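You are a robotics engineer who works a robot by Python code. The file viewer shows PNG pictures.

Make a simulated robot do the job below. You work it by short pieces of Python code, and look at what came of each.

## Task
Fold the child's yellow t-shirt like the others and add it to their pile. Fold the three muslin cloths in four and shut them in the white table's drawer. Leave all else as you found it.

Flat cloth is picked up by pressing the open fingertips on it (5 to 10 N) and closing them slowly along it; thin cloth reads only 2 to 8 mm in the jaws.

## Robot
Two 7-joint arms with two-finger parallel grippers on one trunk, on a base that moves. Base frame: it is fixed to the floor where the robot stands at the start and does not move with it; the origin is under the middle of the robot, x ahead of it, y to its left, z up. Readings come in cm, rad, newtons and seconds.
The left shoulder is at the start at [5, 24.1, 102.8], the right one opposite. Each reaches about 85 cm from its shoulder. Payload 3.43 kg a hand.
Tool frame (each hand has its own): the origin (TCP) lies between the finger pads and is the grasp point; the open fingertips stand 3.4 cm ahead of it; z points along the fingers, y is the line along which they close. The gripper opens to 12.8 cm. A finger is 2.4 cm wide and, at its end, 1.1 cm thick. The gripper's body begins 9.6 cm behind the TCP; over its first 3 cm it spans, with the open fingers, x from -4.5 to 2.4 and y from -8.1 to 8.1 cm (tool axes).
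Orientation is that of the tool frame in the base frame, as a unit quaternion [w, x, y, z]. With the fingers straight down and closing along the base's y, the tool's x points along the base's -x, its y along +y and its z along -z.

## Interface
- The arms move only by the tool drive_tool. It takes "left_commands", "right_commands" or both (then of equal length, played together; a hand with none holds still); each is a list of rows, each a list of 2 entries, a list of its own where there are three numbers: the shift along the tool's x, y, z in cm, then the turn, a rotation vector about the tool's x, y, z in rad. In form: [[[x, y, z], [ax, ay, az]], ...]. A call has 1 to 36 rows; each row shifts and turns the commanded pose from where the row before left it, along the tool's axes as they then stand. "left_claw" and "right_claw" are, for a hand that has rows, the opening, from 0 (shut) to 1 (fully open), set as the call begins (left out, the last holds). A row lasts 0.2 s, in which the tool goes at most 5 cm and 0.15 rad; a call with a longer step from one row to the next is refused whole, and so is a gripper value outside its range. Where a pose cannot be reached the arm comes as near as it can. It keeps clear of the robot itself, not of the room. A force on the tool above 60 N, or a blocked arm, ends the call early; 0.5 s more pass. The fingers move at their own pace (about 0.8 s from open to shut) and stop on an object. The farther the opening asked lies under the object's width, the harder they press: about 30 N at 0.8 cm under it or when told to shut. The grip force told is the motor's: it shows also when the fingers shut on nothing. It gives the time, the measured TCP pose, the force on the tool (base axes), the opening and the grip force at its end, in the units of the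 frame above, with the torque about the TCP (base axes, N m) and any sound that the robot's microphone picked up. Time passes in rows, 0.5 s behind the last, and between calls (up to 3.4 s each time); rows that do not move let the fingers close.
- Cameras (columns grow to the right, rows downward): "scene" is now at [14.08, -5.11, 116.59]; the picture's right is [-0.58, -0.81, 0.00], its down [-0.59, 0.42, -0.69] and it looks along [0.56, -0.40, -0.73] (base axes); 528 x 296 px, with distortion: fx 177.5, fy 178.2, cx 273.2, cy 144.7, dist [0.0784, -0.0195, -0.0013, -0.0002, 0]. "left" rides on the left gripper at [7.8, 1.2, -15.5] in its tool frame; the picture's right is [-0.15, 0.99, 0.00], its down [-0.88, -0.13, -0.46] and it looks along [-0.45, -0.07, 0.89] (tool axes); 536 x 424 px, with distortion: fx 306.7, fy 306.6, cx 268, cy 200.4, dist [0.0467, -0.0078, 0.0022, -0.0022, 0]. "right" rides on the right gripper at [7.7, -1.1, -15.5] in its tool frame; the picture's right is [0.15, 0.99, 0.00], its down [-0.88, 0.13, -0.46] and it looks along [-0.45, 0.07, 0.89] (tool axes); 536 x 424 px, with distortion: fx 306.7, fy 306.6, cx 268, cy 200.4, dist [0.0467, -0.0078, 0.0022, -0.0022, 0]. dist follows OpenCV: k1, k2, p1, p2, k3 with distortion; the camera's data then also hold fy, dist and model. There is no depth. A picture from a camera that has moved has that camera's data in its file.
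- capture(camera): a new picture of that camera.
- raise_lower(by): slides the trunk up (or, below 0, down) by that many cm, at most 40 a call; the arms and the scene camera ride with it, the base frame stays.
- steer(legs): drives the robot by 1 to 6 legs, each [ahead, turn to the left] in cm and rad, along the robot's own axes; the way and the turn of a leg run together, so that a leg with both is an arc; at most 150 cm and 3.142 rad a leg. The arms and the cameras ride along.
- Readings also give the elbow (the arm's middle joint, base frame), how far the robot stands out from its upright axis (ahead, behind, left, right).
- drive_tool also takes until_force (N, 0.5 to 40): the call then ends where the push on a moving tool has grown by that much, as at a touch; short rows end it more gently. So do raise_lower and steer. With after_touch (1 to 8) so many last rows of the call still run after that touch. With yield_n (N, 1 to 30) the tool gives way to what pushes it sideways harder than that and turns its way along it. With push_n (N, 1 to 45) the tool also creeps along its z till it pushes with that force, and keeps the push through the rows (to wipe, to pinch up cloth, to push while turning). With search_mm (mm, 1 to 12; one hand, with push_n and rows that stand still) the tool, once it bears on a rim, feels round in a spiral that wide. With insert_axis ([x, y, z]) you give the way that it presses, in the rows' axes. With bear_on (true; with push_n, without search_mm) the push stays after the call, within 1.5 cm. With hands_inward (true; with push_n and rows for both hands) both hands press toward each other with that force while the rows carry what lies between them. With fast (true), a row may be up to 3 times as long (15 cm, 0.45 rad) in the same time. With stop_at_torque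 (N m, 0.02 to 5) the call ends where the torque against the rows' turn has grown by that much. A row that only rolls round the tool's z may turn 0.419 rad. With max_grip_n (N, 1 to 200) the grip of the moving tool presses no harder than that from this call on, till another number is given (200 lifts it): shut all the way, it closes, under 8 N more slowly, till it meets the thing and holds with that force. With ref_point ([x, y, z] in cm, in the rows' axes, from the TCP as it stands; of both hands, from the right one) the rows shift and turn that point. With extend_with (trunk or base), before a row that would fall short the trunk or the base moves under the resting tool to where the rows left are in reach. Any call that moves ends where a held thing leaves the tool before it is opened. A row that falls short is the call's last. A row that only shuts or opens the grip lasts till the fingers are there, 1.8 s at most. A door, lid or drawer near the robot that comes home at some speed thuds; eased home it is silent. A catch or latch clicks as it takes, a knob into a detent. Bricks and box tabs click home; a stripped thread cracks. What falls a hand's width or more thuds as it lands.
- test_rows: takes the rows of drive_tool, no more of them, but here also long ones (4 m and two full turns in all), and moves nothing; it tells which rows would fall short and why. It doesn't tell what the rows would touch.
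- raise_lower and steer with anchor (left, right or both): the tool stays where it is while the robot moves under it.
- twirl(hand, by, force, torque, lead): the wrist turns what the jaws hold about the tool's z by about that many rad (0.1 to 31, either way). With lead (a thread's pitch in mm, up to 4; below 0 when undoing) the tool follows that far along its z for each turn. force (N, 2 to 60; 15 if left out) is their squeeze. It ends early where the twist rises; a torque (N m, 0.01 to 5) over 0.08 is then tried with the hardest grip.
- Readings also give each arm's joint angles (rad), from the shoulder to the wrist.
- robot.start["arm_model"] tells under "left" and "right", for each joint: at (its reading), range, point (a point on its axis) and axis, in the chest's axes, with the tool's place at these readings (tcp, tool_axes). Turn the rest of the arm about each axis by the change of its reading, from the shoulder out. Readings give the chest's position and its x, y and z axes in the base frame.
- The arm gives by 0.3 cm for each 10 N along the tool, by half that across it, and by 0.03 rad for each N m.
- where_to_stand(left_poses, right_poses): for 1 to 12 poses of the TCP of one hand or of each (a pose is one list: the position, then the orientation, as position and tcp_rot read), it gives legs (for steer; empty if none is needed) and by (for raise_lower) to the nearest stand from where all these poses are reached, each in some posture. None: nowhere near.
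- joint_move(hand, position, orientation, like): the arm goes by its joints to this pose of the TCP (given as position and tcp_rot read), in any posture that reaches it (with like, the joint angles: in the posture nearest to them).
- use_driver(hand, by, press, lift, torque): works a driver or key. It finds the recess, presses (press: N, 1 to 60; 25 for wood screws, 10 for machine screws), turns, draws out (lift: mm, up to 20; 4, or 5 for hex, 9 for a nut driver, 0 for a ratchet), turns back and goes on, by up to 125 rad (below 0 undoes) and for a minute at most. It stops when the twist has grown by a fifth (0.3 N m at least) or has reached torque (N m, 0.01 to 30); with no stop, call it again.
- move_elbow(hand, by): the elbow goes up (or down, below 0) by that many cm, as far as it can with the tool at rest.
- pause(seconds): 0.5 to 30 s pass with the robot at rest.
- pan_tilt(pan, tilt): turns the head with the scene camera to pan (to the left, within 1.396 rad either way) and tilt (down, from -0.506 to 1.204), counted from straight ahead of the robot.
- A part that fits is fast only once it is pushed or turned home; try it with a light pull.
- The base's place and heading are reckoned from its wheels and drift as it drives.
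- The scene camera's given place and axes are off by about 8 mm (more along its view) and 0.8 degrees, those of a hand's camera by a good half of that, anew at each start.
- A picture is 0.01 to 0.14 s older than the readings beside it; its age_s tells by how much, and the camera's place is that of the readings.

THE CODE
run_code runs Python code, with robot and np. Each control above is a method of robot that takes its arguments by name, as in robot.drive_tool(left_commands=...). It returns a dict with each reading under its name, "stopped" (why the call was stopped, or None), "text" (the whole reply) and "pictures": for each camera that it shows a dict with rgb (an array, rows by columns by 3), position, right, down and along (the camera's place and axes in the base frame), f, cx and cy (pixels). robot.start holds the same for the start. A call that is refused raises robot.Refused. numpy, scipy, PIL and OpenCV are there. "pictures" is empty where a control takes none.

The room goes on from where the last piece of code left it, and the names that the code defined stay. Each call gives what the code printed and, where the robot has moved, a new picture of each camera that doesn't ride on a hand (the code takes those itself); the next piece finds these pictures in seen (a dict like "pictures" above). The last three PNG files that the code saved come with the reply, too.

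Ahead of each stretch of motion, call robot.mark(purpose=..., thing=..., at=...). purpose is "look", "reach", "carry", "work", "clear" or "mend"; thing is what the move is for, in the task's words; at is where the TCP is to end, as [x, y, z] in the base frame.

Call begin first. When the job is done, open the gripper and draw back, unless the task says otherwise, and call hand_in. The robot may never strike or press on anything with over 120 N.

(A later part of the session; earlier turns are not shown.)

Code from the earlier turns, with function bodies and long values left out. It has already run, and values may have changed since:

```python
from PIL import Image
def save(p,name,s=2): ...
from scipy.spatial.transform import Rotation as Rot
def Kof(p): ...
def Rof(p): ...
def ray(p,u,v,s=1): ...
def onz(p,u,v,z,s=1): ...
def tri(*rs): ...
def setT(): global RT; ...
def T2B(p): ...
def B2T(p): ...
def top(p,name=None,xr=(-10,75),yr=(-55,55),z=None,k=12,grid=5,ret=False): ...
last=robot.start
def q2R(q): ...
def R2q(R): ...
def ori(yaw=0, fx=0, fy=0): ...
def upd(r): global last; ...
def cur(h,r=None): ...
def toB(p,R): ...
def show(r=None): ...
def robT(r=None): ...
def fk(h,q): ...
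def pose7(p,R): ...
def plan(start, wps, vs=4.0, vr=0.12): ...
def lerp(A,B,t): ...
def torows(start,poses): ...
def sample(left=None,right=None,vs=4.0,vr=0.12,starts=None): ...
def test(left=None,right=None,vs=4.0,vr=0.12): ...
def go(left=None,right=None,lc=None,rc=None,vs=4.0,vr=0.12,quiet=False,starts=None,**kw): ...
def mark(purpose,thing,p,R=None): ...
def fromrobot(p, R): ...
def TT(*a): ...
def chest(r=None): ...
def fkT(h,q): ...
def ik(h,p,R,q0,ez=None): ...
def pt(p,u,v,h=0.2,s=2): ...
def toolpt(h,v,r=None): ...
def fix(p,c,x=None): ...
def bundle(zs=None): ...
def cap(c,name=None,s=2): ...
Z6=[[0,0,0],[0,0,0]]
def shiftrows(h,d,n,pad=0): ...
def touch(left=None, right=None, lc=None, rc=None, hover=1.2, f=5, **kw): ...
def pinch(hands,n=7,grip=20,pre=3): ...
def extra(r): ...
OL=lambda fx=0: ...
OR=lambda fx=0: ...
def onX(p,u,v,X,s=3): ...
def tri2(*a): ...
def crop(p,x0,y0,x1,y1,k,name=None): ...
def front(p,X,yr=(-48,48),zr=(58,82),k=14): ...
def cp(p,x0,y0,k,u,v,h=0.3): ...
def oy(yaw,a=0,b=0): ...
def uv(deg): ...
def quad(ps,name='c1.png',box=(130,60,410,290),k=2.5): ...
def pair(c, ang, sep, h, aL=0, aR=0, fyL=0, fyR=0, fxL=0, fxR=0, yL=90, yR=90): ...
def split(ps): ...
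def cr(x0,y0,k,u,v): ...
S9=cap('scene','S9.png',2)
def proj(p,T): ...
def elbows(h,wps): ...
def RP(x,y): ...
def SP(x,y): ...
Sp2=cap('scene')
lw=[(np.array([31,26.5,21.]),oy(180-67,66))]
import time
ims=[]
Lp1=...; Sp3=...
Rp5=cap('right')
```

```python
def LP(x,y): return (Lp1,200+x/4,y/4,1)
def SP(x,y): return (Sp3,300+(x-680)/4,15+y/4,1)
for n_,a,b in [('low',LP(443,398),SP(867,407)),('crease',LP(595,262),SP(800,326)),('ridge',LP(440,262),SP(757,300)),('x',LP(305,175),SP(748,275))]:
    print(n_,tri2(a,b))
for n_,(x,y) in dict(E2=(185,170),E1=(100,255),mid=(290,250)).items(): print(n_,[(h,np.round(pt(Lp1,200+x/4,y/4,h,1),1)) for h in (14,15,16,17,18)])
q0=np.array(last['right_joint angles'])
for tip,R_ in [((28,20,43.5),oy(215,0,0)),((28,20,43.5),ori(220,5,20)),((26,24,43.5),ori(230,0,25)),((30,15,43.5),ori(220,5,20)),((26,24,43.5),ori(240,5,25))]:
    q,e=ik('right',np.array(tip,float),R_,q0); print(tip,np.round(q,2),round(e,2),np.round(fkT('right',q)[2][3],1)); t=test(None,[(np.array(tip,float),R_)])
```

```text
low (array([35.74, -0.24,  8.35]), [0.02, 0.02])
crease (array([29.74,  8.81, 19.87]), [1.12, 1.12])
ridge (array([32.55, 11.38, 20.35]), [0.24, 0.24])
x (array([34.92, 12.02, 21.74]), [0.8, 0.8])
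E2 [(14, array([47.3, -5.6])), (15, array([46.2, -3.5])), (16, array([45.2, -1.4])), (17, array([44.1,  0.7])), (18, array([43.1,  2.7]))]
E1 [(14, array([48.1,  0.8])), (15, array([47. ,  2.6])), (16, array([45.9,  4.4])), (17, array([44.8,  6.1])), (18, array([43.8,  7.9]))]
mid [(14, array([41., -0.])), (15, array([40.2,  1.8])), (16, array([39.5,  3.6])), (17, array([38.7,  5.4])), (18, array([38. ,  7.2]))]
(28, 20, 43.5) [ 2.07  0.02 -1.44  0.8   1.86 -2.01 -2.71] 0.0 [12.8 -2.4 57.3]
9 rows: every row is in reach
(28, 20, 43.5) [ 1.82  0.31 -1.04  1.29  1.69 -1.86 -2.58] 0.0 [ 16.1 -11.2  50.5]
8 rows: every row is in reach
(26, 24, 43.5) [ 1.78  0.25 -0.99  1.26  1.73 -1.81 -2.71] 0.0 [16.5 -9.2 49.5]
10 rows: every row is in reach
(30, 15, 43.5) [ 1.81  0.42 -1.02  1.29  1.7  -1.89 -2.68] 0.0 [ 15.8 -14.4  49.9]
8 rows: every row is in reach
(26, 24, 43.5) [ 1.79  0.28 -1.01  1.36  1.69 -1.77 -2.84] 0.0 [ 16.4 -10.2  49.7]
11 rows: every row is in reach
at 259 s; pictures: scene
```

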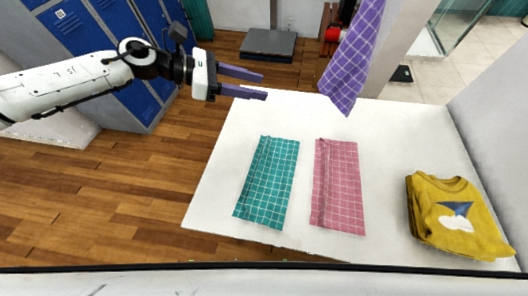

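```python
q0=np.array(last['right_joint angles'])
for tip in [(24,14,40.5),(27,14,40.5),(24,18,40.5)]:
  for yaw in (235,250):
    for a in (10,0,-10):
        R_=oy(yaw,a,0)
        for b in (0,):
            R_=Rot.from_rotvec(np.radians(b)*np.r_[uv(yaw),0])*oy(yaw,a,0)
            q,e=ik('right',np.array(tip,float),R_,q0); print(tip,yaw,a,b,np.round(q,2),round(e,2),np.round(fkT('right',q)[2][3],1))
```

```text
(24, 14, 40.5) 235 10 0 [ 1.82  0.41 -1.09  1.53  1.74 -1.99 -2.72] 0.0 [ 15.8 -14.1  50.3]
(24, 14, 40.5) 235 0 0 [ 1.97  0.32 -1.32  1.33  1.88 -2.01 -2.81] 0.0 [ 14.8 -11.4  54.3]
(24, 14, 40.5) 235 -10 0 [ 2.13  0.18 -1.65  1.1   2.09 -2.01 -2.96] 0.0 [12.9 -7.4 58.3]
(24, 14, 40.5) 250 10 0 [ 1.8   0.41 -1.06  1.5   1.75 -2.   -2.99] 0.0 [ 16.  -14.   49.7]
(24, 14, 40.5) 250 0 0 [ 1.95  0.33 -1.29  1.38  1.86 -2.01 -3.  ] 0.91 [ 15.  -11.8  53.7]
(24, 14, 40.5) 250 -10 0 [ 2.06  0.25 -1.49  1.29  1.96 -2.01 -3.  ] 2.33 [13.8 -9.3 56.7]
(27, 14, 40.5) 235 10 0 [ 1.82  0.39 -1.1   1.41  1.68 -1.99 -2.83] 0.0 [ 15.9 -13.3  50.3]
(27, 14, 40.5) 235 0 0 [ 1.97  0.28 -1.35  1.19  1.83 -2.01 -2.92] 0.0 [ 14.9 -10.2  54.4]
(27, 14, 40.5) 235 -10 0 [ 2.1   0.17 -1.63  1.02  2.01 -2.01 -3.  ] 0.98 [13.3 -6.8 57.5]
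(27, 14, 40.5) 250 10 0 [ 1.78  0.39 -1.04  1.45  1.67 -2.01 -3.  ] 1.45 [ 16.2 -13.5  49.1]
(27, 14, 40.5) 250 0 0 [ 1.92  0.33 -1.26  1.34  1.77 -2.01 -3.  ] 2.44 [ 15.3 -11.5  52.9]
(27, 14, 40.5) 250 -10 0 [ 2.03  0.25 -1.46  1.25  1.88 -2.01 -3.  ] 3.8 [14.3 -9.2 55.8]
(24, 18, 40.5) 235 10 0 [ 1.84  0.3  -1.11  1.44  1.7  -1.97 -2.7 ] 0.0 [ 16.1 -10.6  50.9]
(24, 18, 40.5) 235 0 0 [ 1.96  0.19 -1.31  1.21  1.84 -2.01 -2.8 ] 0.0 [14.9 -7.5 54.3]
(24, 18, 40.5) 235 -10 0 [ 2.13  0.04 -1.67  0.94  2.1  -2.01 -2.98] 0.0 [12.4 -3.1 58.3]
(24, 18, 40.5) 250 10 0 [ 1.82  0.3  -1.08  1.42  1.72 -1.98 -2.98] 0.0 [ 16.3 -10.6  50.3]
(24, 18, 40.5) 250 0 0 [ 1.94  0.21 -1.27  1.27  1.82 -2.01 -3.  ] 0.8 [15.2 -7.9 53.8]
(24, 18, 40.5) 250 -10 0 [ 2.05  0.13 -1.47  1.17  1.94 -2.01 -3.  ] 2.38 [13.7 -5.6 56.6]
at 259 s; pictures: none, as the robot has not moved
```

```python
rw=[(np.array([24,14,41.5]),oy(240,7))]
lw=[(np.array([23,32,20.]),oy(93,70))]
t=test(lw,rw)
if 'every row' in t['text']:
    mark('work','purple muslin cloth',*rw[-1])
    r=go(lw,rw,vs=2.0,vr=0.09)
    Lp1=cap('left','L9.png',2); Sp3=cap('scene','S9.png',2)
```

```text
12 rows: every row is in reach
t 262.9 stopped: None
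  left tip [23.   31.98 19.95] z [ 0.06 -0.94 -0.34] x [ 0.02 -0.34  0.94] w 6.04 g 0.1 F [ 1.09 -0.72  0.3 ] elb [ -7.15  65.32 113.3 ] q [ 1.11  0.9  -1.3   1.43 -0.59  1.16 -1.56]
  right tip [24.02 14.03 41.54] z [ 0.06  0.11 -0.99] x [0.5  0.86 0.12] w 0.26 g 18.3 F [ 0.26 -0.32 -0.5 ] elb [ 14.14 -14.36 134.5 ] q [ 2.    0.41 -1.32  1.44  1.91 -1.9  -2.87]
   ["left joints allow a turn about the tool's z of: [1.571, -5.061]", "right joints allow a turn about the tool's z of: [6.283, -0.175]"]
at 263 s; pictures: scene, L9.png, S9.png
```

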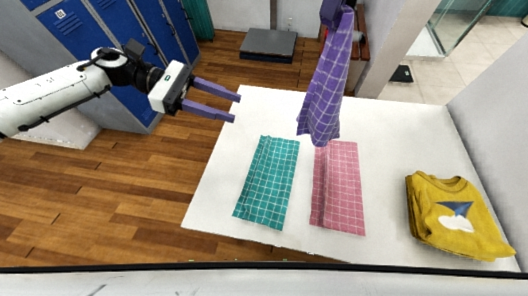

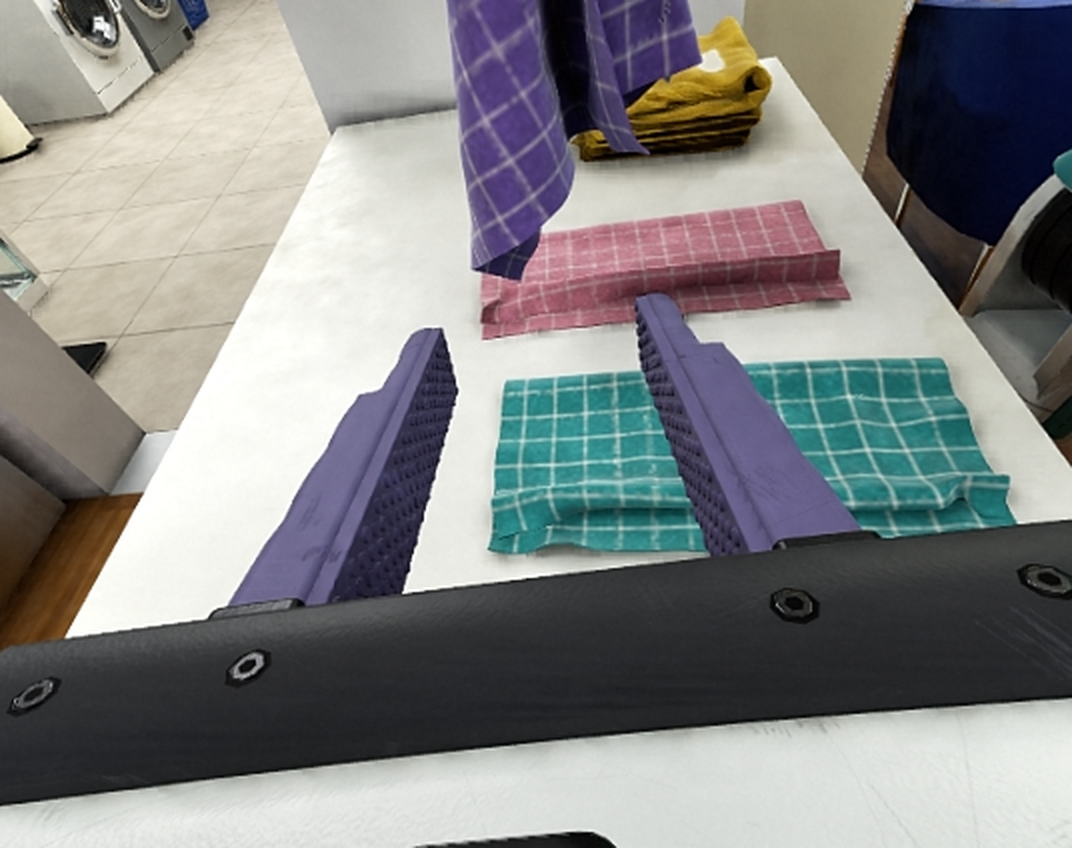

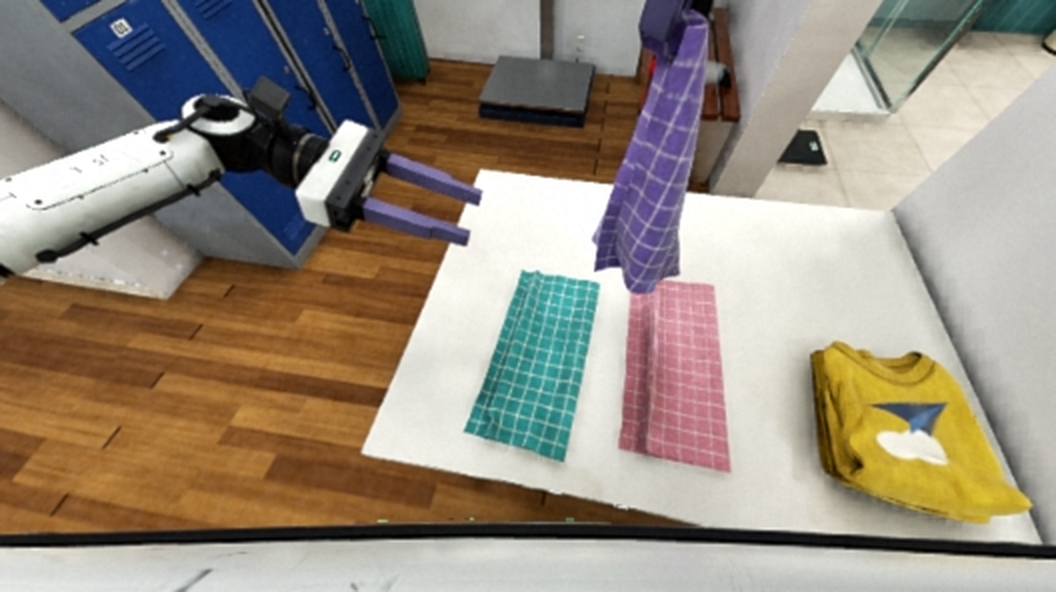

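```python
Lp1=cap('left'); Sp3=cap('scene'); Rp5=cap('right')
crop(Lp1,205,0,400,150,6,'c1.png'); crop(Sp3,280,0,380,160,7,'c2.png'); crop(Rp5,120,60,420,320,4,'c3.png')
print(B2T(Sp3['position']),B2T(Lp1['position']))
```

```text
[ -8.24  16.92 134.05] [ 21.15  46.93 113.19]
at 266 s; pictures: c1.png, c2.png, c3.png
```

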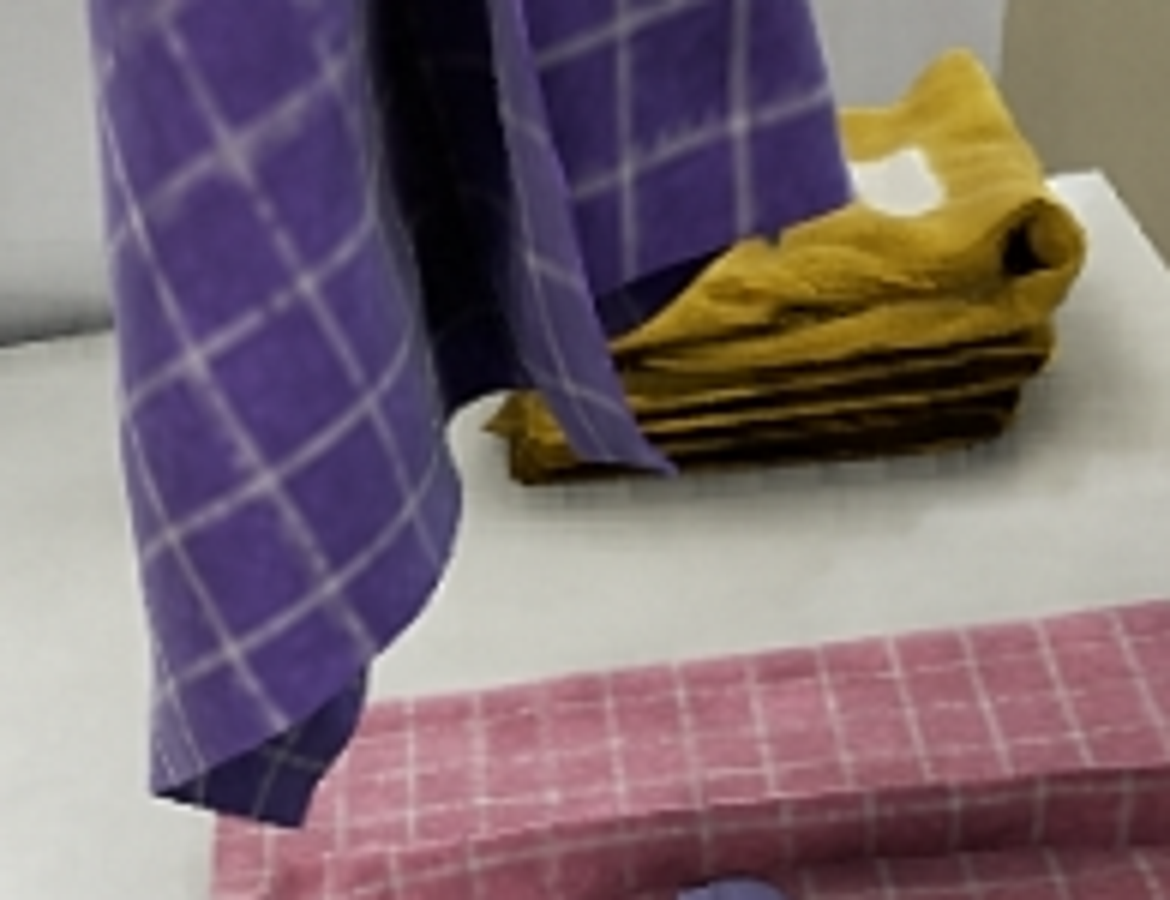

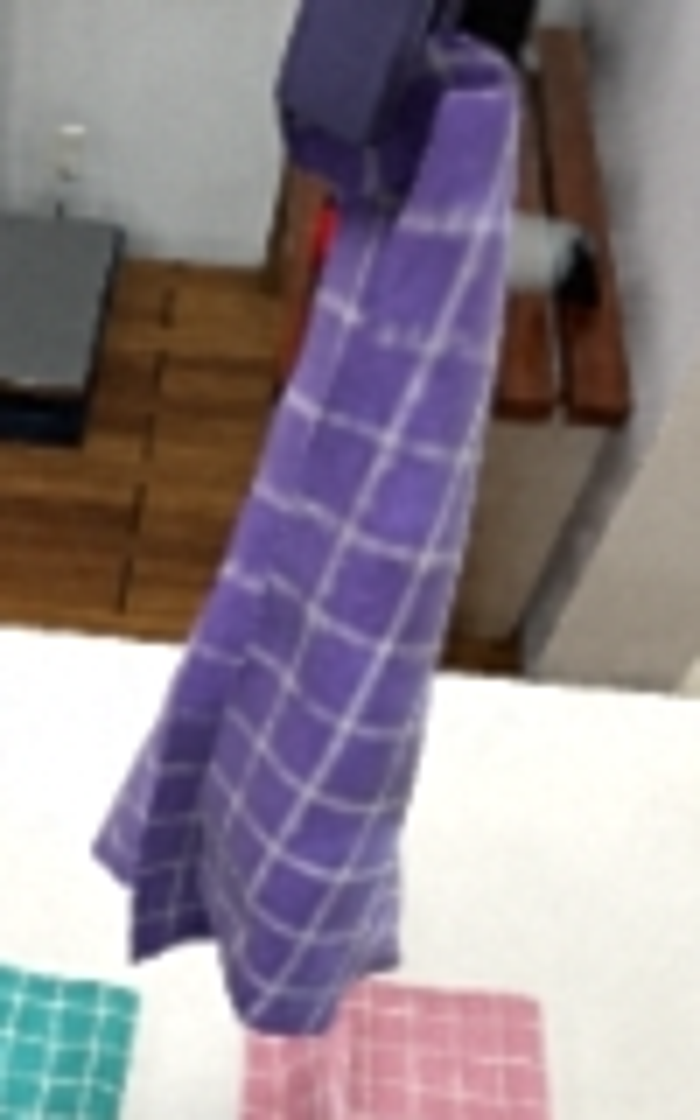

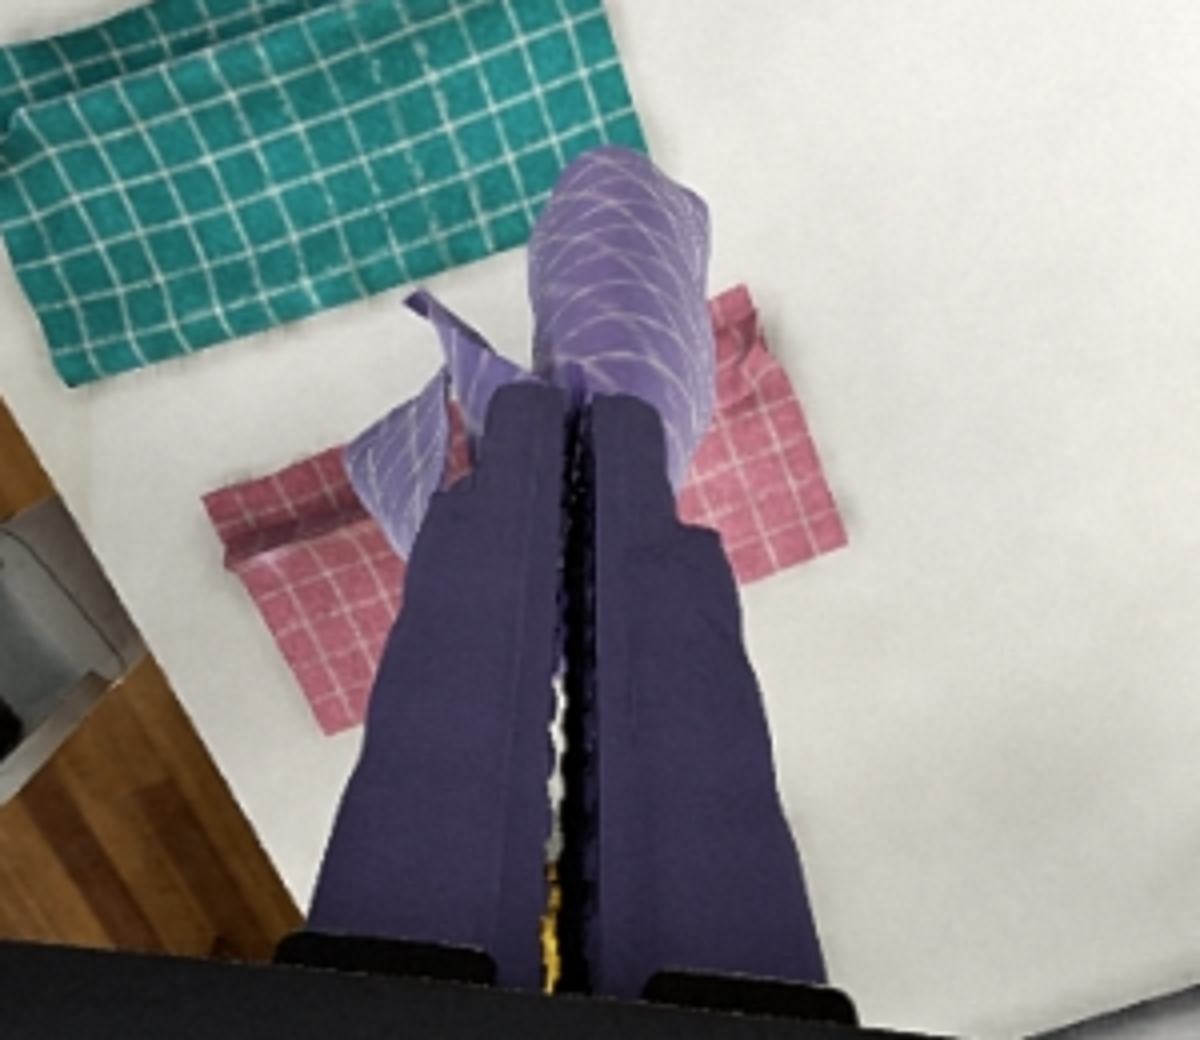

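```python
def LP(x,y): return (Lp1,205+x/6,y/6,1)
def SP(x,y): return (Sp3,280+x/7,y/7,1)
def RP(x,y): return (Rp5,120+x/4,60+y/4,1)
print('C1',tri2(LP(677,472),SP(134,964),RP(404,302)),tri2(LP(677,472),SP(134,964)),tri2(LP(677,472),RP(404,302)))
print('lower edge',tri2(LP(580,460),SP(178,942)),tri2(LP(520,388),SP(215,940)))
print('up edge',tri2(LP(600,330),SP(134,830)),tri2(LP(545,130),SP(165,720)))
print('E2 flute',tri2(LP(852,200),SP(250,1030),RP(345,460)))
print('big flute',tri2(LP(460,500),SP(93,850)), 'low',tri2(LP(303,827),SP(398,962)))
```

```text
C1 (array([18.29, 15.07, 17.48]), [0.16, 0.19, 0.14]) (array([18.24, 14.98, 17.48]), [0.15, 0.15]) (array([18.4 , 15.21, 17.7 ]), [0.02, 0.02])
lower edge (array([19.82, 13.44, 17.16]), [0.23, 0.23]) (array([20.4 , 12.01, 17.64]), [0.75, 0.75])
up edge (array([20.13, 16.  , 21.19]), [0.71, 0.71]) (array([21.11, 15.7 , 24.57]), [1.28, 1.28])
E2 flute (array([14.65, 11.23, 19.99]), [0.27, 0.29, 0.15])
big flute (array([22.13, 17.07, 18.65]), [0.04, 0.04]) low (array([29.15,  2.13,  3.18]), [1.21, 1.21])
at 266 s; pictures: none, as the robot has not moved
```

```python
print('E2 edge',[np.round(pt(Rp5,120+445/4,60+370/4,h,1),1) for h in (19,20,21,24)],[np.round(pt(Lp1,205+595/6,300/6,h,1),1) for h in (19,20,21)])
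print('flap',[np.round(pt(Rp5,120+x/4,60+y/4,17.5,1),1) for x,y in [(404,302),(425,292),(490,345),(540,380)]])
C1=np.array([18.3,15.1,17.5]); AZ=122
RG=oy(AZ,70); zG=RG.apply([0,0,1])
pG=C1+np.r_[-1.9*uv(AZ),1.0]+np.r_[0.3*uv(AZ-90),0]
lw=[(pG-9*zG,RG),(pG-5*zG,RG)]
t=test(lw+[(pG,RG)],None); elbows('left',lw+[(pG,RG)])
if 'every row' in t['text']:
    mark('reach','purple muslin cloth',pG,RG)
    r=go(lw,None,lc=3.2,vs=3)
    Lp2=cap('left','L9.png',2); Sp4=cap('scene'); Rp6=cap('right'); crop(Rp6,120,60,420,320,4,'c3.png')
```

```text
E2 edge [array([19. , 12.8]), array([19.1, 12.9]), array([19.3, 13.1]), array([19.8, 13.5])] [array([19.4, 10.6]), array([19.5, 13.2]), array([19.7, 15.7])]
flap [array([18.4, 15.2]), array([19.2, 15.2]), array([20.5, 12.7]), array([21.7, 11. ])]
7 rows: every row is in reach
[21.3 29.5 20.3] err 0.0 elbow [-10.   66.9  34. ] wrist [17.  54.5 29.5] q [ 1.08  1.01 -1.31  1.69 -0.61  0.9  -1.46]
[16.  22.2 21.4] err 0.0 elbow [-14.9  67.9  32.1] wrist [ 3.9 44.4 30.6] q [ 0.81  1.11 -1.18  2.3  -1.69  0.35 -0.35]
[19.6 13.6 18.5] err 0.0 elbow [-10.2  59.8  21.8] wrist [ 6.1 35.2 27.7] q [ 0.59  0.68 -1.03  2.18 -2.31  0.59  0.05]
[19.6 13.6 18.5] err 0.0 elbow [-10.2  59.8  21.8] wrist [ 6.1 35.2 27.7] q [ 0.59  0.68 -1.03  2.18 -2.31  0.59  0.05]
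shoulder [-21.8  39.3  42.1]
t 268.6 stopped: None
  left tip [17.09 17.62 20.17] z [ 0.5  -0.8  -0.34] x [ 0.18 -0.29  0.94] w 3.23 g 0.0 F [ 0.34 -1.49 -0.1 ] elb [ -2.35  63.2  126.2 ] q [ 1.81  0.76 -2.37  2.3  -0.81 -0.41 -0.89]
  right tip [24.05 14.06 41.51] z [ 0.06  0.11 -0.99] x [0.5  0.86 0.12] w 0.26 g 17.8 F [ 0.4  -0.15 -0.4 ] elb [ 14.14 -14.36 134.5 ] q [ 2.    0.41 -1.32  1.44  1.91 -1.9  -2.87]
   ["left joints allow a turn about the tool's z of: [2.269, -6.283]"]
at 269 s; pictures: scene, L9.png, c3.png
```

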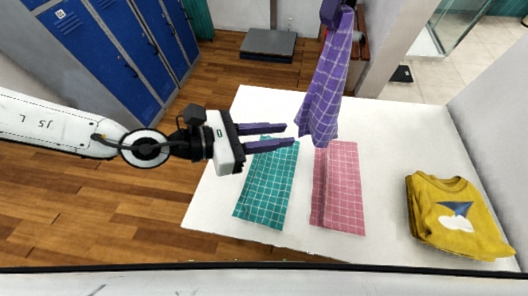

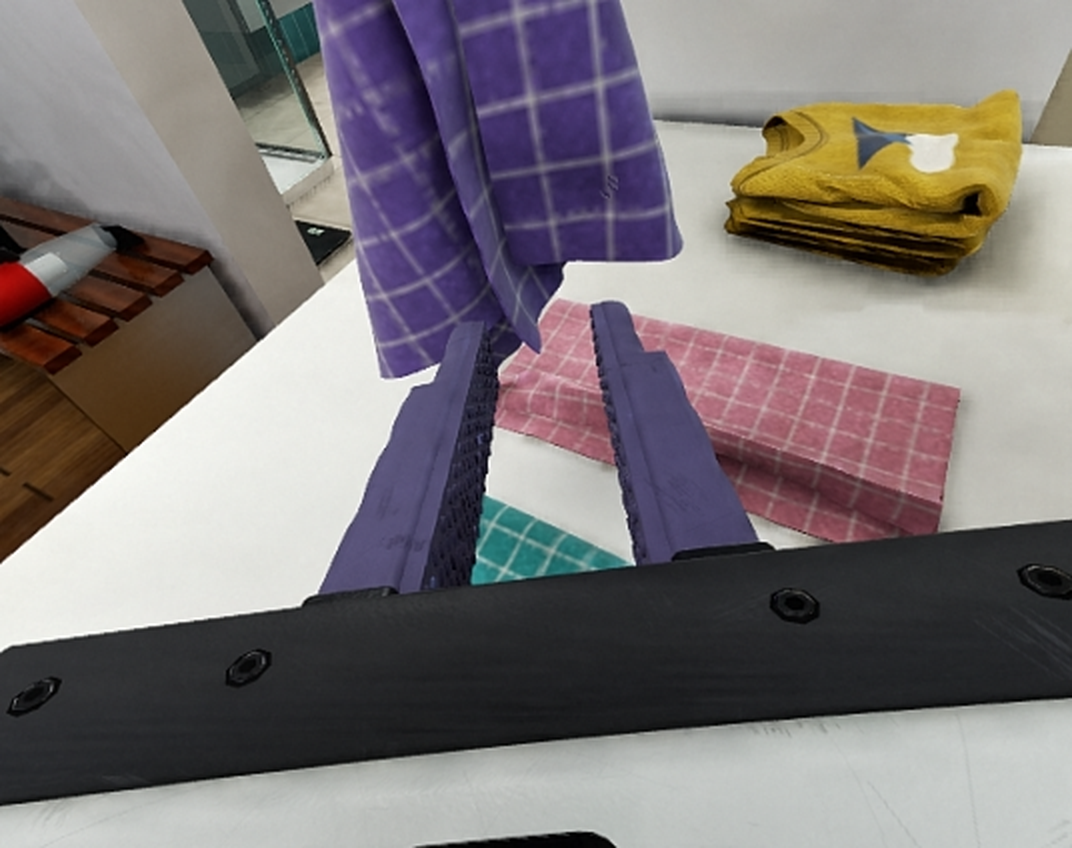

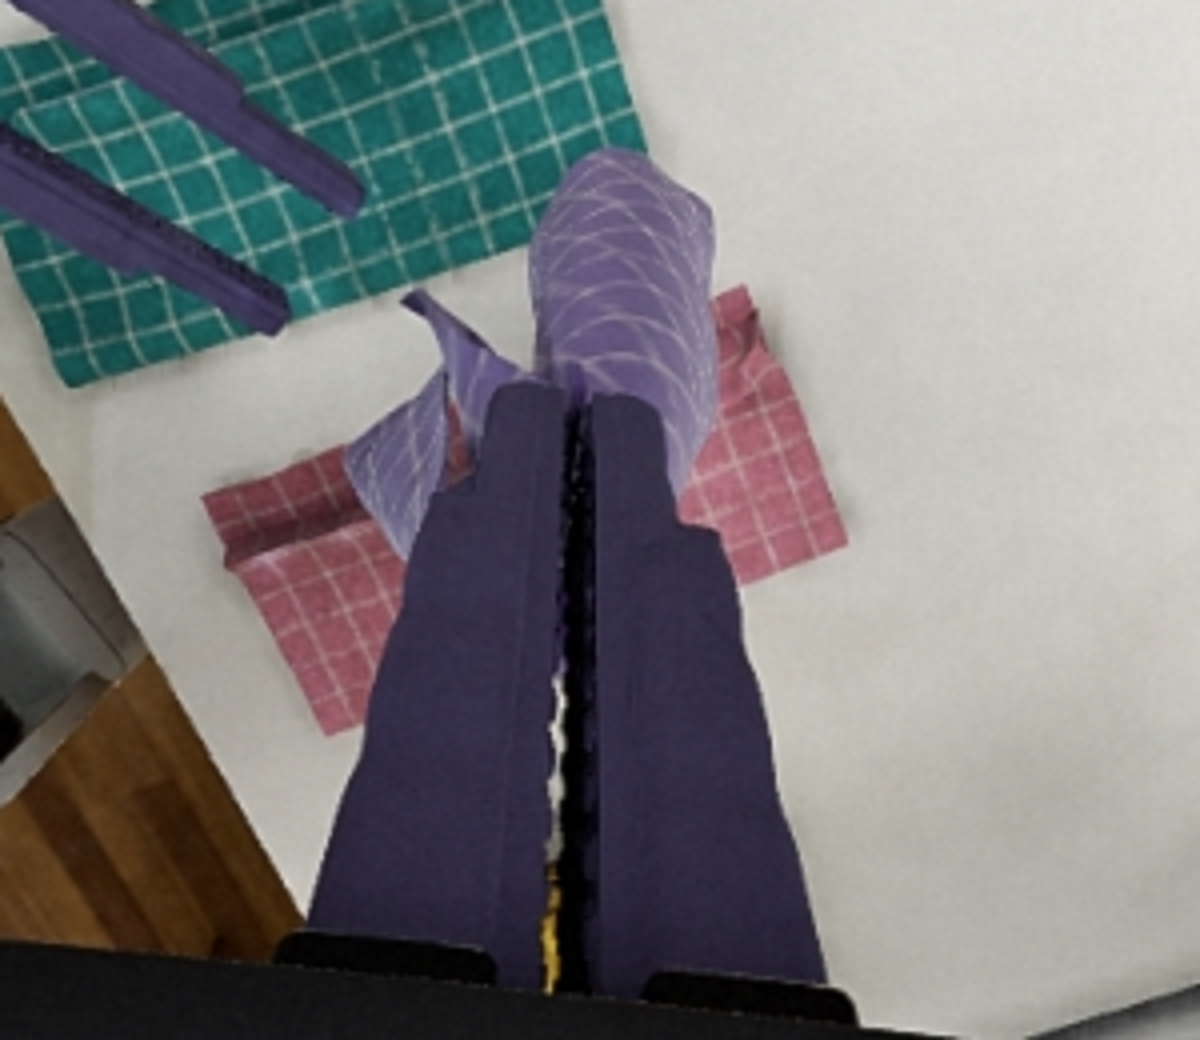

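```python
pG=C1+np.r_[-2.0*uv(AZ),0.7]+np.r_[0.45*uv(AZ-90),0]
mark('reach','purple muslin cloth',pG,RG)
r=go([(pG,RG)],None,vs=1.7)
La=cap('left'); Ra=cap('right')
quad([La,Ra],box=(130,60,410,290))
```

```text
t 270.4 stopped: None
  left tip [19.71 13.64 18.23] z [ 0.49 -0.8  -0.34] x [ 0.18 -0.29  0.94] w 3.23 g 0.0 F [-1.52 -2.22  0.4 ] elb [  1.66  59.64 124.2 ] q [ 1.71  0.59 -2.28  2.17 -0.71 -0.46 -0.95]
  right tip [24.03 14.07 41.56] z [ 0.06  0.11 -0.99] x [0.5  0.86 0.12] w 0.26 g 18.3 F [ 0.41  0.3  -0.1 ] elb [ 14.14 -14.36 134.5 ] q [ 2.    0.41 -1.32  1.43  1.91 -1.9  -2.87]
   ["left joints allow a turn about the tool's z of: [2.443, -6.283]"]
at 270 s; pictures: scene, c1.png
```

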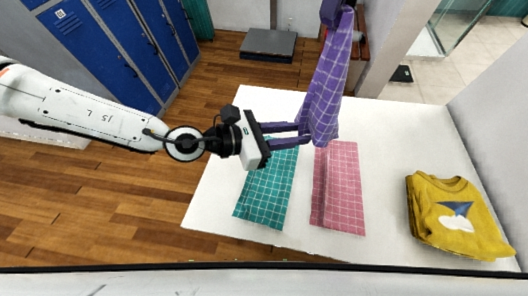

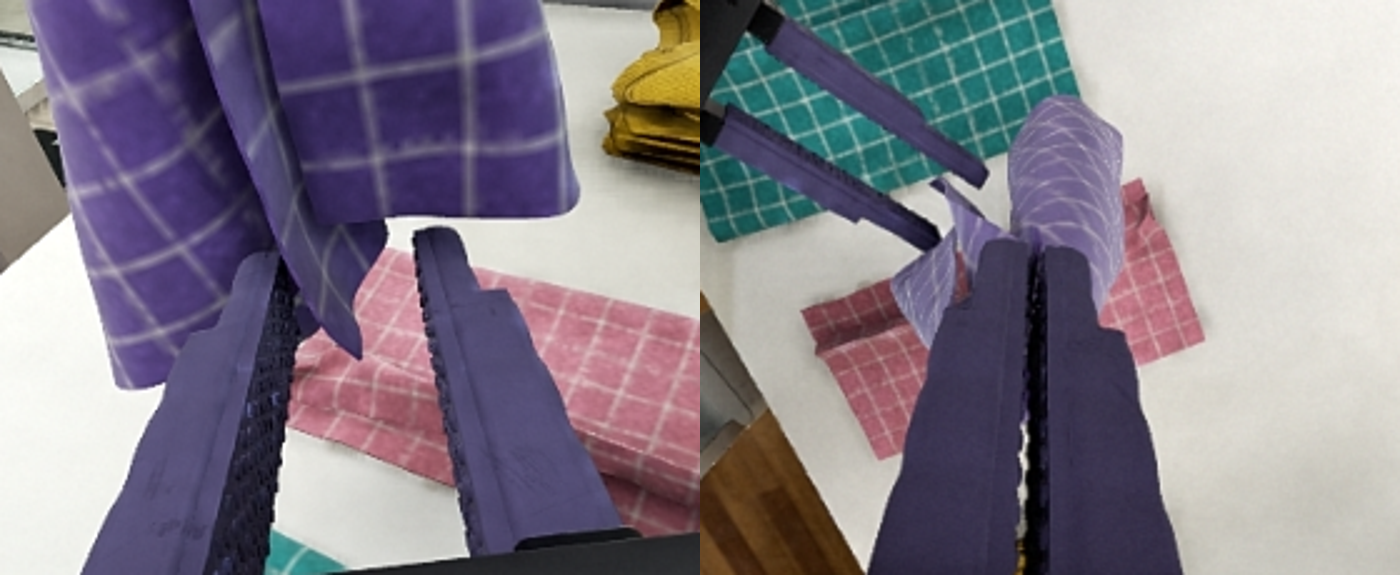

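```python
mark('work','purple muslin cloth',pG,RG)
r=upd(robot.drive_tool(left_commands=[Z6]*2,left_claw=0,max_grip_n=20)); show()
La=cap('left'); Ra=cap('right')
quad([La,Ra],box=(130,60,410,290))
```

```text
t 272.4 stopped: None
  left tip [19.71 13.64 18.28] z [ 0.49 -0.8  -0.34] x [ 0.18 -0.29  0.94] w 0.2 g 18.3 F [-2.36 -1.83 -1.4 ] elb [  1.66  59.64 124.2 ] q [ 1.71  0.59 -2.28  2.17 -0.71 -0.46 -0.95]
  right tip [24.05 14.06 41.55] z [ 0.06  0.11 -0.99] x [0.5  0.86 0.12] w 0.26 g 18.2 F [ 0.5   0.11 -0.2 ] elb [ 14.14 -14.36 134.5 ] q [ 2.    0.41 -1.32  1.43  1.91 -1.9  -2.87]
at 273 s; pictures: scene, c1.png
```

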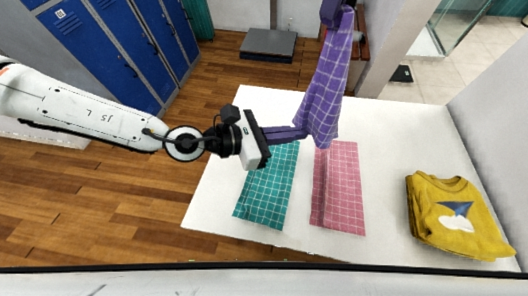

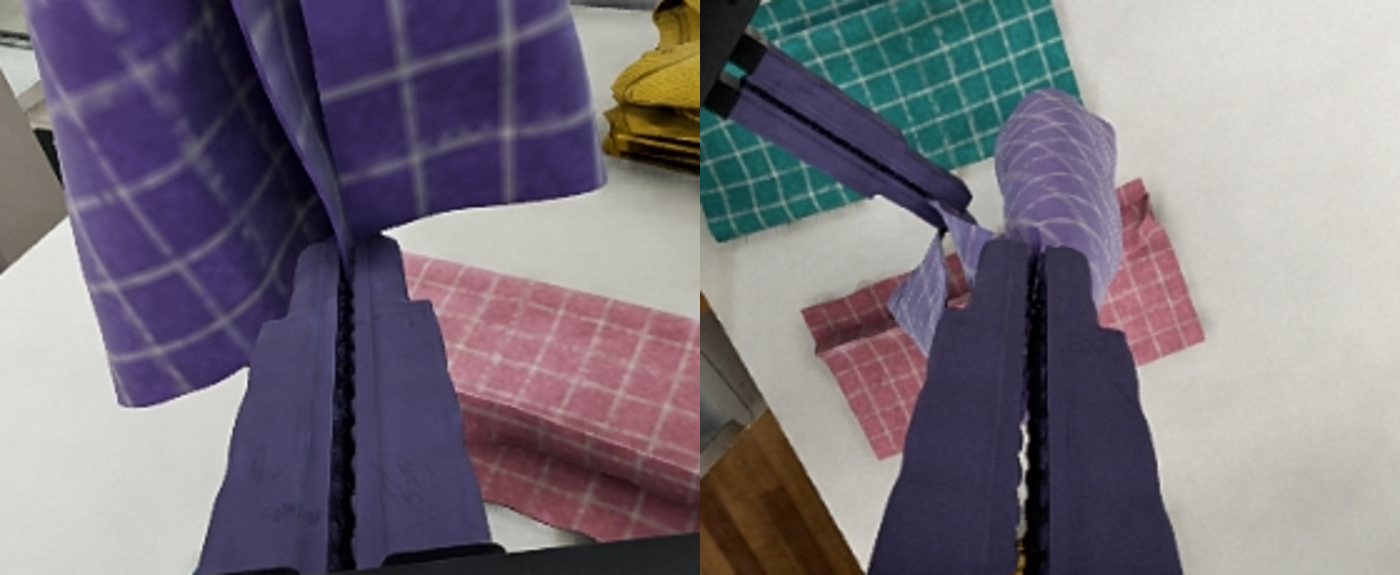

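```python
La=cap('left'); Ra=cap('right'); Sa=cap('scene')
Image.fromarray(np.hstack([np.array(crop(La,235,105,315,185,9)),np.array(crop(Ra,195,115,275,195,9))])).save('c1.png')
```

```text
at 274 s; pictures: c1.png
```

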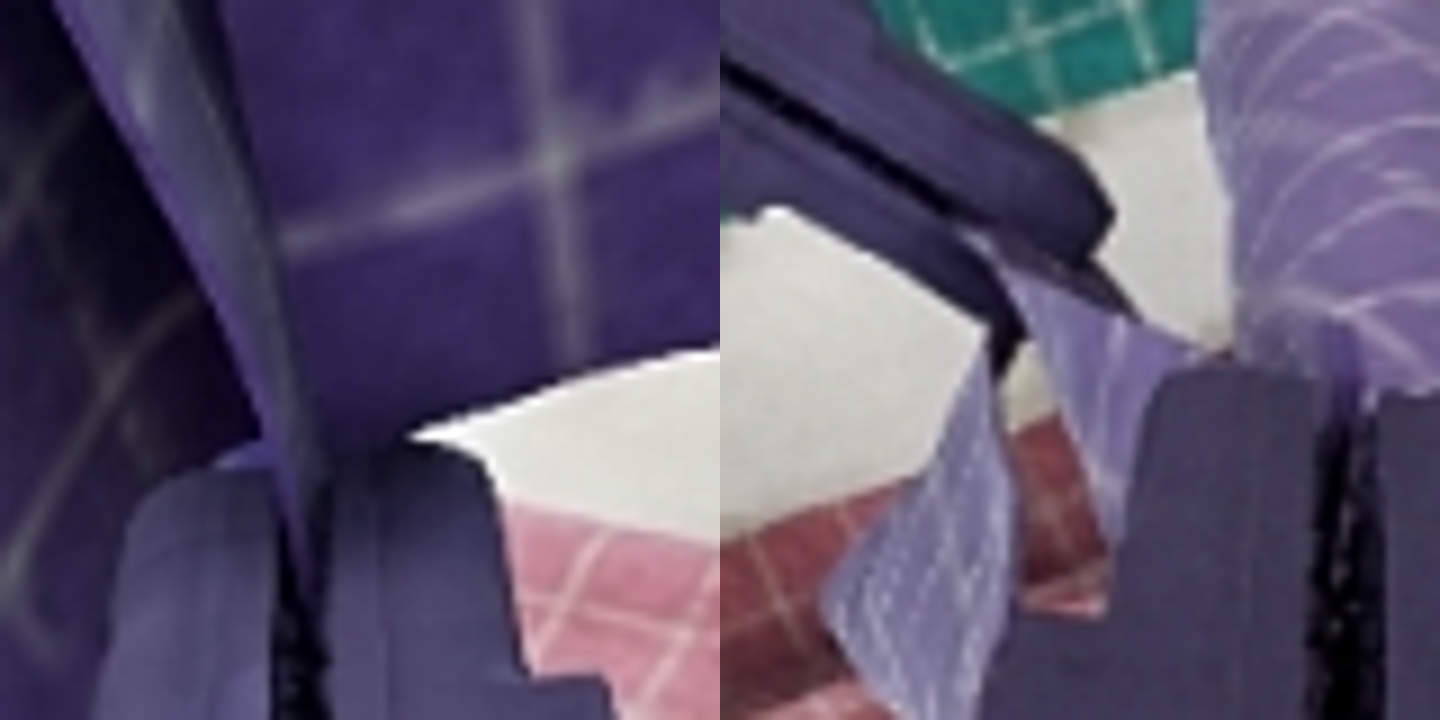

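```python
def W(x,y,h,R): return (np.array([x,y,h],float),R)
lw=[W(19,22,23,oy(115,50)),W(25,33,33,oy(90,5)),W(35,35,40,oy(60,-40)),W(42,32,42,oy(40,-72))]
rw=[W(25,11,40,oy(238,15)),W(27,12,34,oy(235,35)),W(33,20,25,oy(232,52)),W(37,27,19.5,oy(228,65))]
for a,b in zip(lw,rw): print(round(np.linalg.norm(a[0]-b[0]),1))
t=test(lw,rw); elbows('left',lw); elbows('right',rw)
```

```text
21.1
21.1
21.3
23.6
24 rows: every row is in reach
[19.5 16.3 19.8] err 0.0 elbow [-0.2 60.5 49.4] wrist [ 7.5 37.3 31.8] q [ 1.91  0.63 -2.35  2.21 -0.62 -0.29 -0.92]
[19.7 23.3 24.2] err 0.0 elbow [-5.3 60.1 58.3] wrist [12.2 40.8 43.4] q [ 2.32  0.65 -2.43  2.09 -0.56  0.32 -0.81]
[22.1 27.7 28.2] err 0.0 elbow [-4.6 55.8 62.1] wrist [18.6 39.3 52.3] q [ 2.41  0.49 -2.38  1.78 -0.52  0.84 -0.89]
[24.5 32.1 32.2] err 0.0 elbow [-2.2 50.  63.8] wrist [24.  36.1 58.9] q [ 2.42  0.28 -2.36  1.42 -0.55  1.27 -1.04]
[28.  33.6 35.1] err 0.0 elbow [-0.5 43.4 64.3] wrist [26.2 29.8 61.8] q [ 2.41  0.06 -2.38  1.19 -0.68  1.44 -1.2 ]
[31.8 34.4 37.8] err 0.0 elbow [ 0.2 37.9 64. ] wrist [26.7 23.7 62.1] q [ 2.42 -0.12 -2.42  1.06 -0.84  1.49 -1.35]
[35.7 34.7 40.2] err 0.0 elbow [-0.1 34.  63.7] wrist [25.8 19.2 59.9] q [ 2.44 -0.25 -2.48  1.06 -1.02  1.41 -1.45]
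[39.5 33.1 41.3] err 0.0 elbow [-1.3 30.6 63.8] wrist [23.3 16.1 54.6] q [ 2.49 -0.36 -2.55  1.22 -1.25  1.21 -1.3 ]
[42. 32. 42.] err 0.0 elbow [-0.9 29.8 63. ] wrist [22.3 15.5 50.3] q [ 2.47 -0.39 -2.57  1.31 -1.53  1.15 -1.15]
shoulder [-21.8  39.3  42.1]
[24.8 11.5 40.2] err 0.0 elbow [ 13.4 -19.4  52.6] wrist [21.5  6.  66.5] q [ 1.95  0.59 -1.29  1.62  1.87 -1.8  -2.85]
[26.9 12.  34.3] err 0.0 elbow [ 10.4 -27.5  46.1] wrist [18.3 -0.4 56.7] q [ 1.73  0.9  -1.26  2.02  1.64 -1.36 -2.76]
[32.1 18.8 26.4] err 0.0 elbow [ 11.6 -26.1  39.4] wrist [19.6  2.5 44. ] q [ 1.43  0.85 -1.34  2.06  1.13 -0.96 -2.59]
[37.  27.  19.5] err 0.0 elbow [ 11.9 -19.9  28.6] wrist [20.6  8.8 30.9] q [ 1.02  0.59 -1.26  1.85  0.43 -0.73 -2.35]
[37.  27.  19.5] err 0.0 elbow [ 11.9 -19.9  28.6] wrist [20.6  8.8 30.9] q [ 1.02  0.59 -1.26  1.85  0.43 -0.73 -2.35]
shoulder [-13.6  -8.2  42.1]
at 274 s; pictures: scene
```

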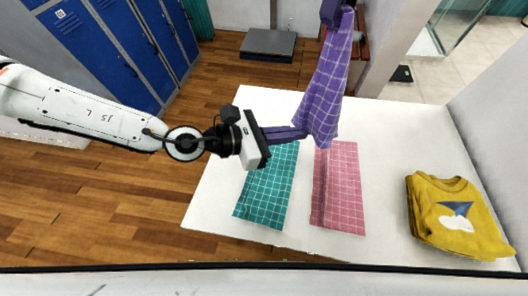

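```python
lw=[W(19,22.5,26,oy(115,50)),W(25,33,36,oy(90,5)),W(35,35,43,oy(60,-40)),W(42,32,44.5,oy(40,-72))]
rw=[W(25,10.5,43,oy(238,15)),W(27,11.5,37,oy(238,35)),W(34,19.5,28,oy(244,58)),W(39,25.5,22.5,oy(250,76))]
for a,b in zip(lw,rw): print(round(np.linalg.norm(a[0]-b[0]),1))
t=test(lw,rw)
if 'every row' in t['text']:
    mark('work','purple muslin cloth',*lw[-1])
    r=go(lw,rw,vs=3,vr=0.12)
    La=cap('left','L9.png',1); Ra=cap('right','R9.png',1); Sa=cap('scene','S9.png',2)
```

```text
21.7
21.6
21.6
23.1
24 rows: right hand would fall short: row 19, 20, 21, 22, 23, 24 (row 19: joint 7 at its end (1 is at the shoulder); short by 1.7 cm and 0.052 rad; another posture of the arm reaches the last pose; with extend_with the robot looks for a place from which the rows are in reach)
at 274 s; pictures: scene
```

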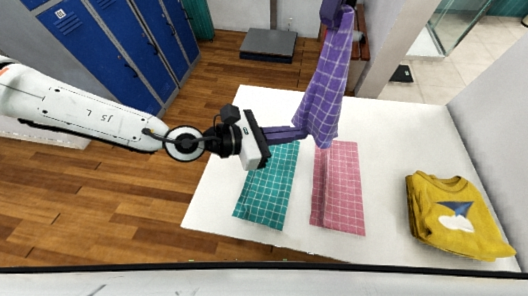

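```python
lw=[W(19,22.5,26,oy(115,50)),W(25,33,36,oy(90,5)),W(34,35,43,oy(65,-36)),W(40,32,44.5,oy(48,-65))]
rw=[W(25,10.5,43,oy(237,15)),W(27,11.5,37,oy(232,35)),W(32,20,28,oy(228,58)),W(35.5,26,22.5,oy(226,78))]
for a,b in zip(lw,rw): print(round(np.linalg.norm(a[0]-b[0]),1))
cam=lambda P:P[0]+P[1].apply([7.7,0,-18.9])
print([round(np.linalg.norm(cam(a)-cam(b)),1) for a,b in zip(lw,rw)])
t=test(lw,rw)
t2=test(None,rw+[W(31,20,18,oy(235,80)),W(38,22,18,oy(270,78)),W(36,25,24,oy(310,45)),W(29,30,30,oy(355,5))])
```

```text
21.7
21.6
21.3
23.2
[np.float64(29.0), np.float64(19.1), np.float64(12.6), np.float64(12.2)]
23 rows: every row is in reach
34 rows: right hand would fall short: row 24, 25, 26 (row 24: the arm is stretched; short by 1.1 cm and 0.105 rad; no clear posture reaches the last pose from here; it does with the base 10.0 cm ahead and 0.0 to the left; it does with the tool turned by [0.227, -0.122, -0.017] rad about the base axes; with extend_with the robot looks for a place from which the rows are in reach)
at 274 s; pictures: scene
```

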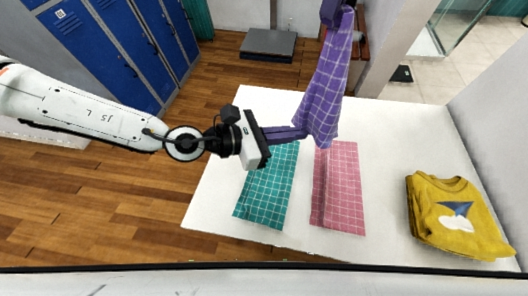

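```python
mark('work','purple muslin cloth',*lw[-1])
r=go(lw,rw,vs=3,vr=0.12)
La=cap('left','L9.png',1); Ra=cap('right','R9.png',1); Sa=cap('scene','S9.png',2)
```

```text
t 279.3 stopped: None
  left tip [39.77 31.96 44.34] z [ 0.6   0.68 -0.42] x [-0.28 -0.31 -0.91] w 0.2 g 17.8 F [ 0.83 -1.6  -4.3 ] elb [  2.95  35.1  140.3 ] q [ 2.27 -0.22 -2.15  1.13 -1.74  1.58 -1.33]
  right tip [35.5  26.08 22.78] z [ 0.68  0.71 -0.19] x [0.13 0.14 0.98] w 0.26 g 17.9 F [-1.47  0.1   4.4 ] elb [  9.53 -22.14 106.6 ] q [ 0.9   0.67 -1.26  1.97 -0.07 -0.62 -1.99]
   ["left joints allow a turn about the tool's z of: [1.222, -4.363]", "right joints allow a turn about the tool's z of: [3.142, -2.443]"]
at 280 s; pictures: scene, L9.png, R9.png, S9.png
```

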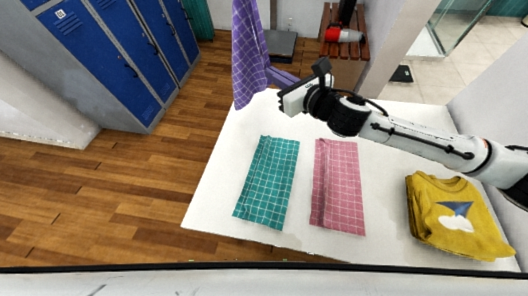

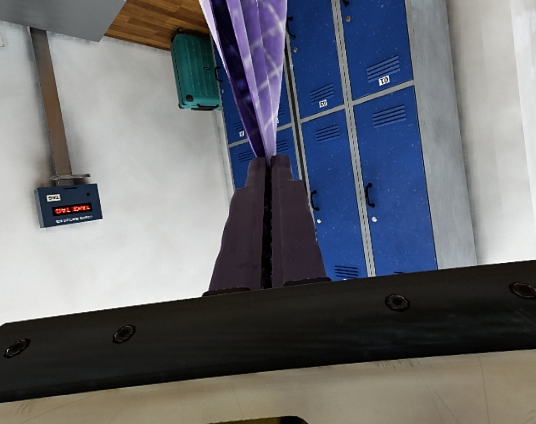

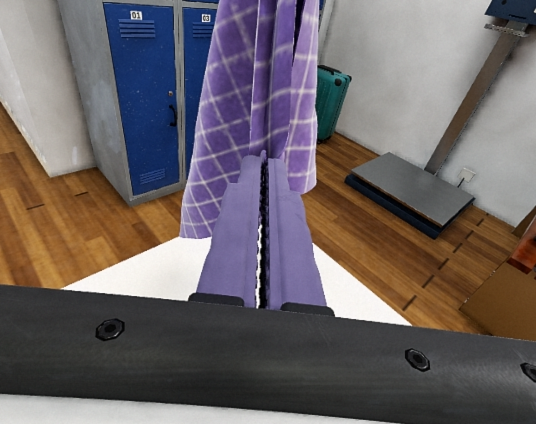

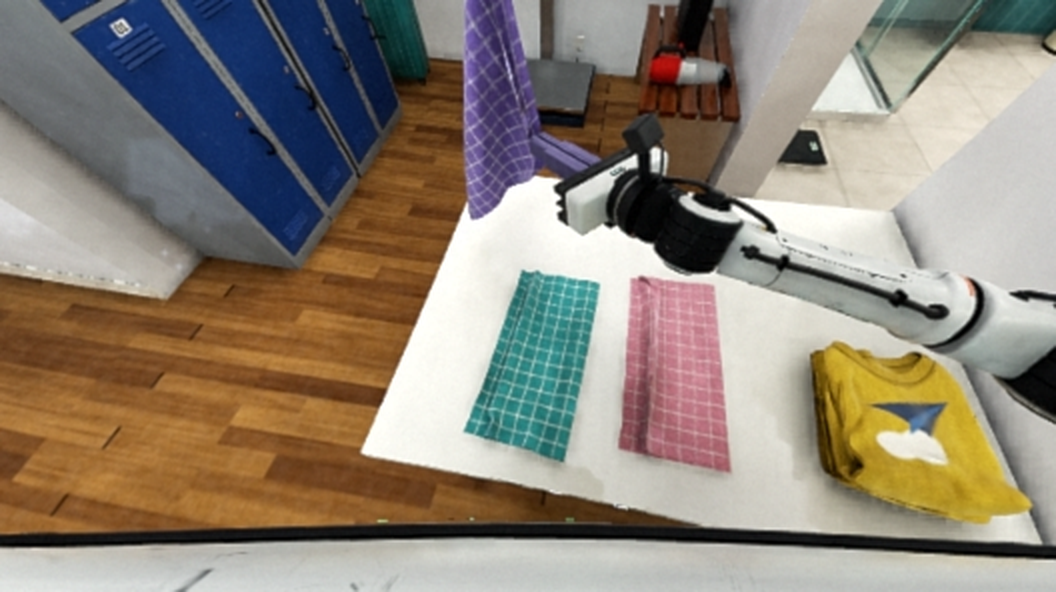

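```python
pR,RR=cur('right'); zR=RR.apply([0,0,1])
tgt=pR-5.5*zR+[0,0,-3.5]
mark('clear','purple muslin cloth',tgt,RR)
r=upd(robot.drive_tool(right_commands=[Z6]*3+shiftrows('right',tgt-pR,4),right_claw=4.5/12.8)); show()
Ra=cap('right','R9.png',2); Sa=cap('scene','S9.png',2)
```

```text
t 283.0 stopped: None
  left tip [39.86 32.   44.57] z [ 0.6   0.68 -0.42] x [-0.28 -0.31 -0.91] w 0.2 g 18.5 F [ 1.55 -0.51  0.4 ] elb [  2.9   34.97 140.3 ] q [ 2.27 -0.22 -2.15  1.12 -1.74  1.58 -1.33]
  right tip [31.78 22.04 20.13] z [ 0.68  0.7  -0.21] x [0.14 0.15 0.98] w 4.48 g 0.0 F [-1.91 -0.86 -0.6 ] elb [  6.05 -26.12 105.8 ] q [ 0.76  0.8  -1.24  2.11 -0.18 -0.62 -1.94]
at 284 s; pictures: scene, R9.png, S9.png
```

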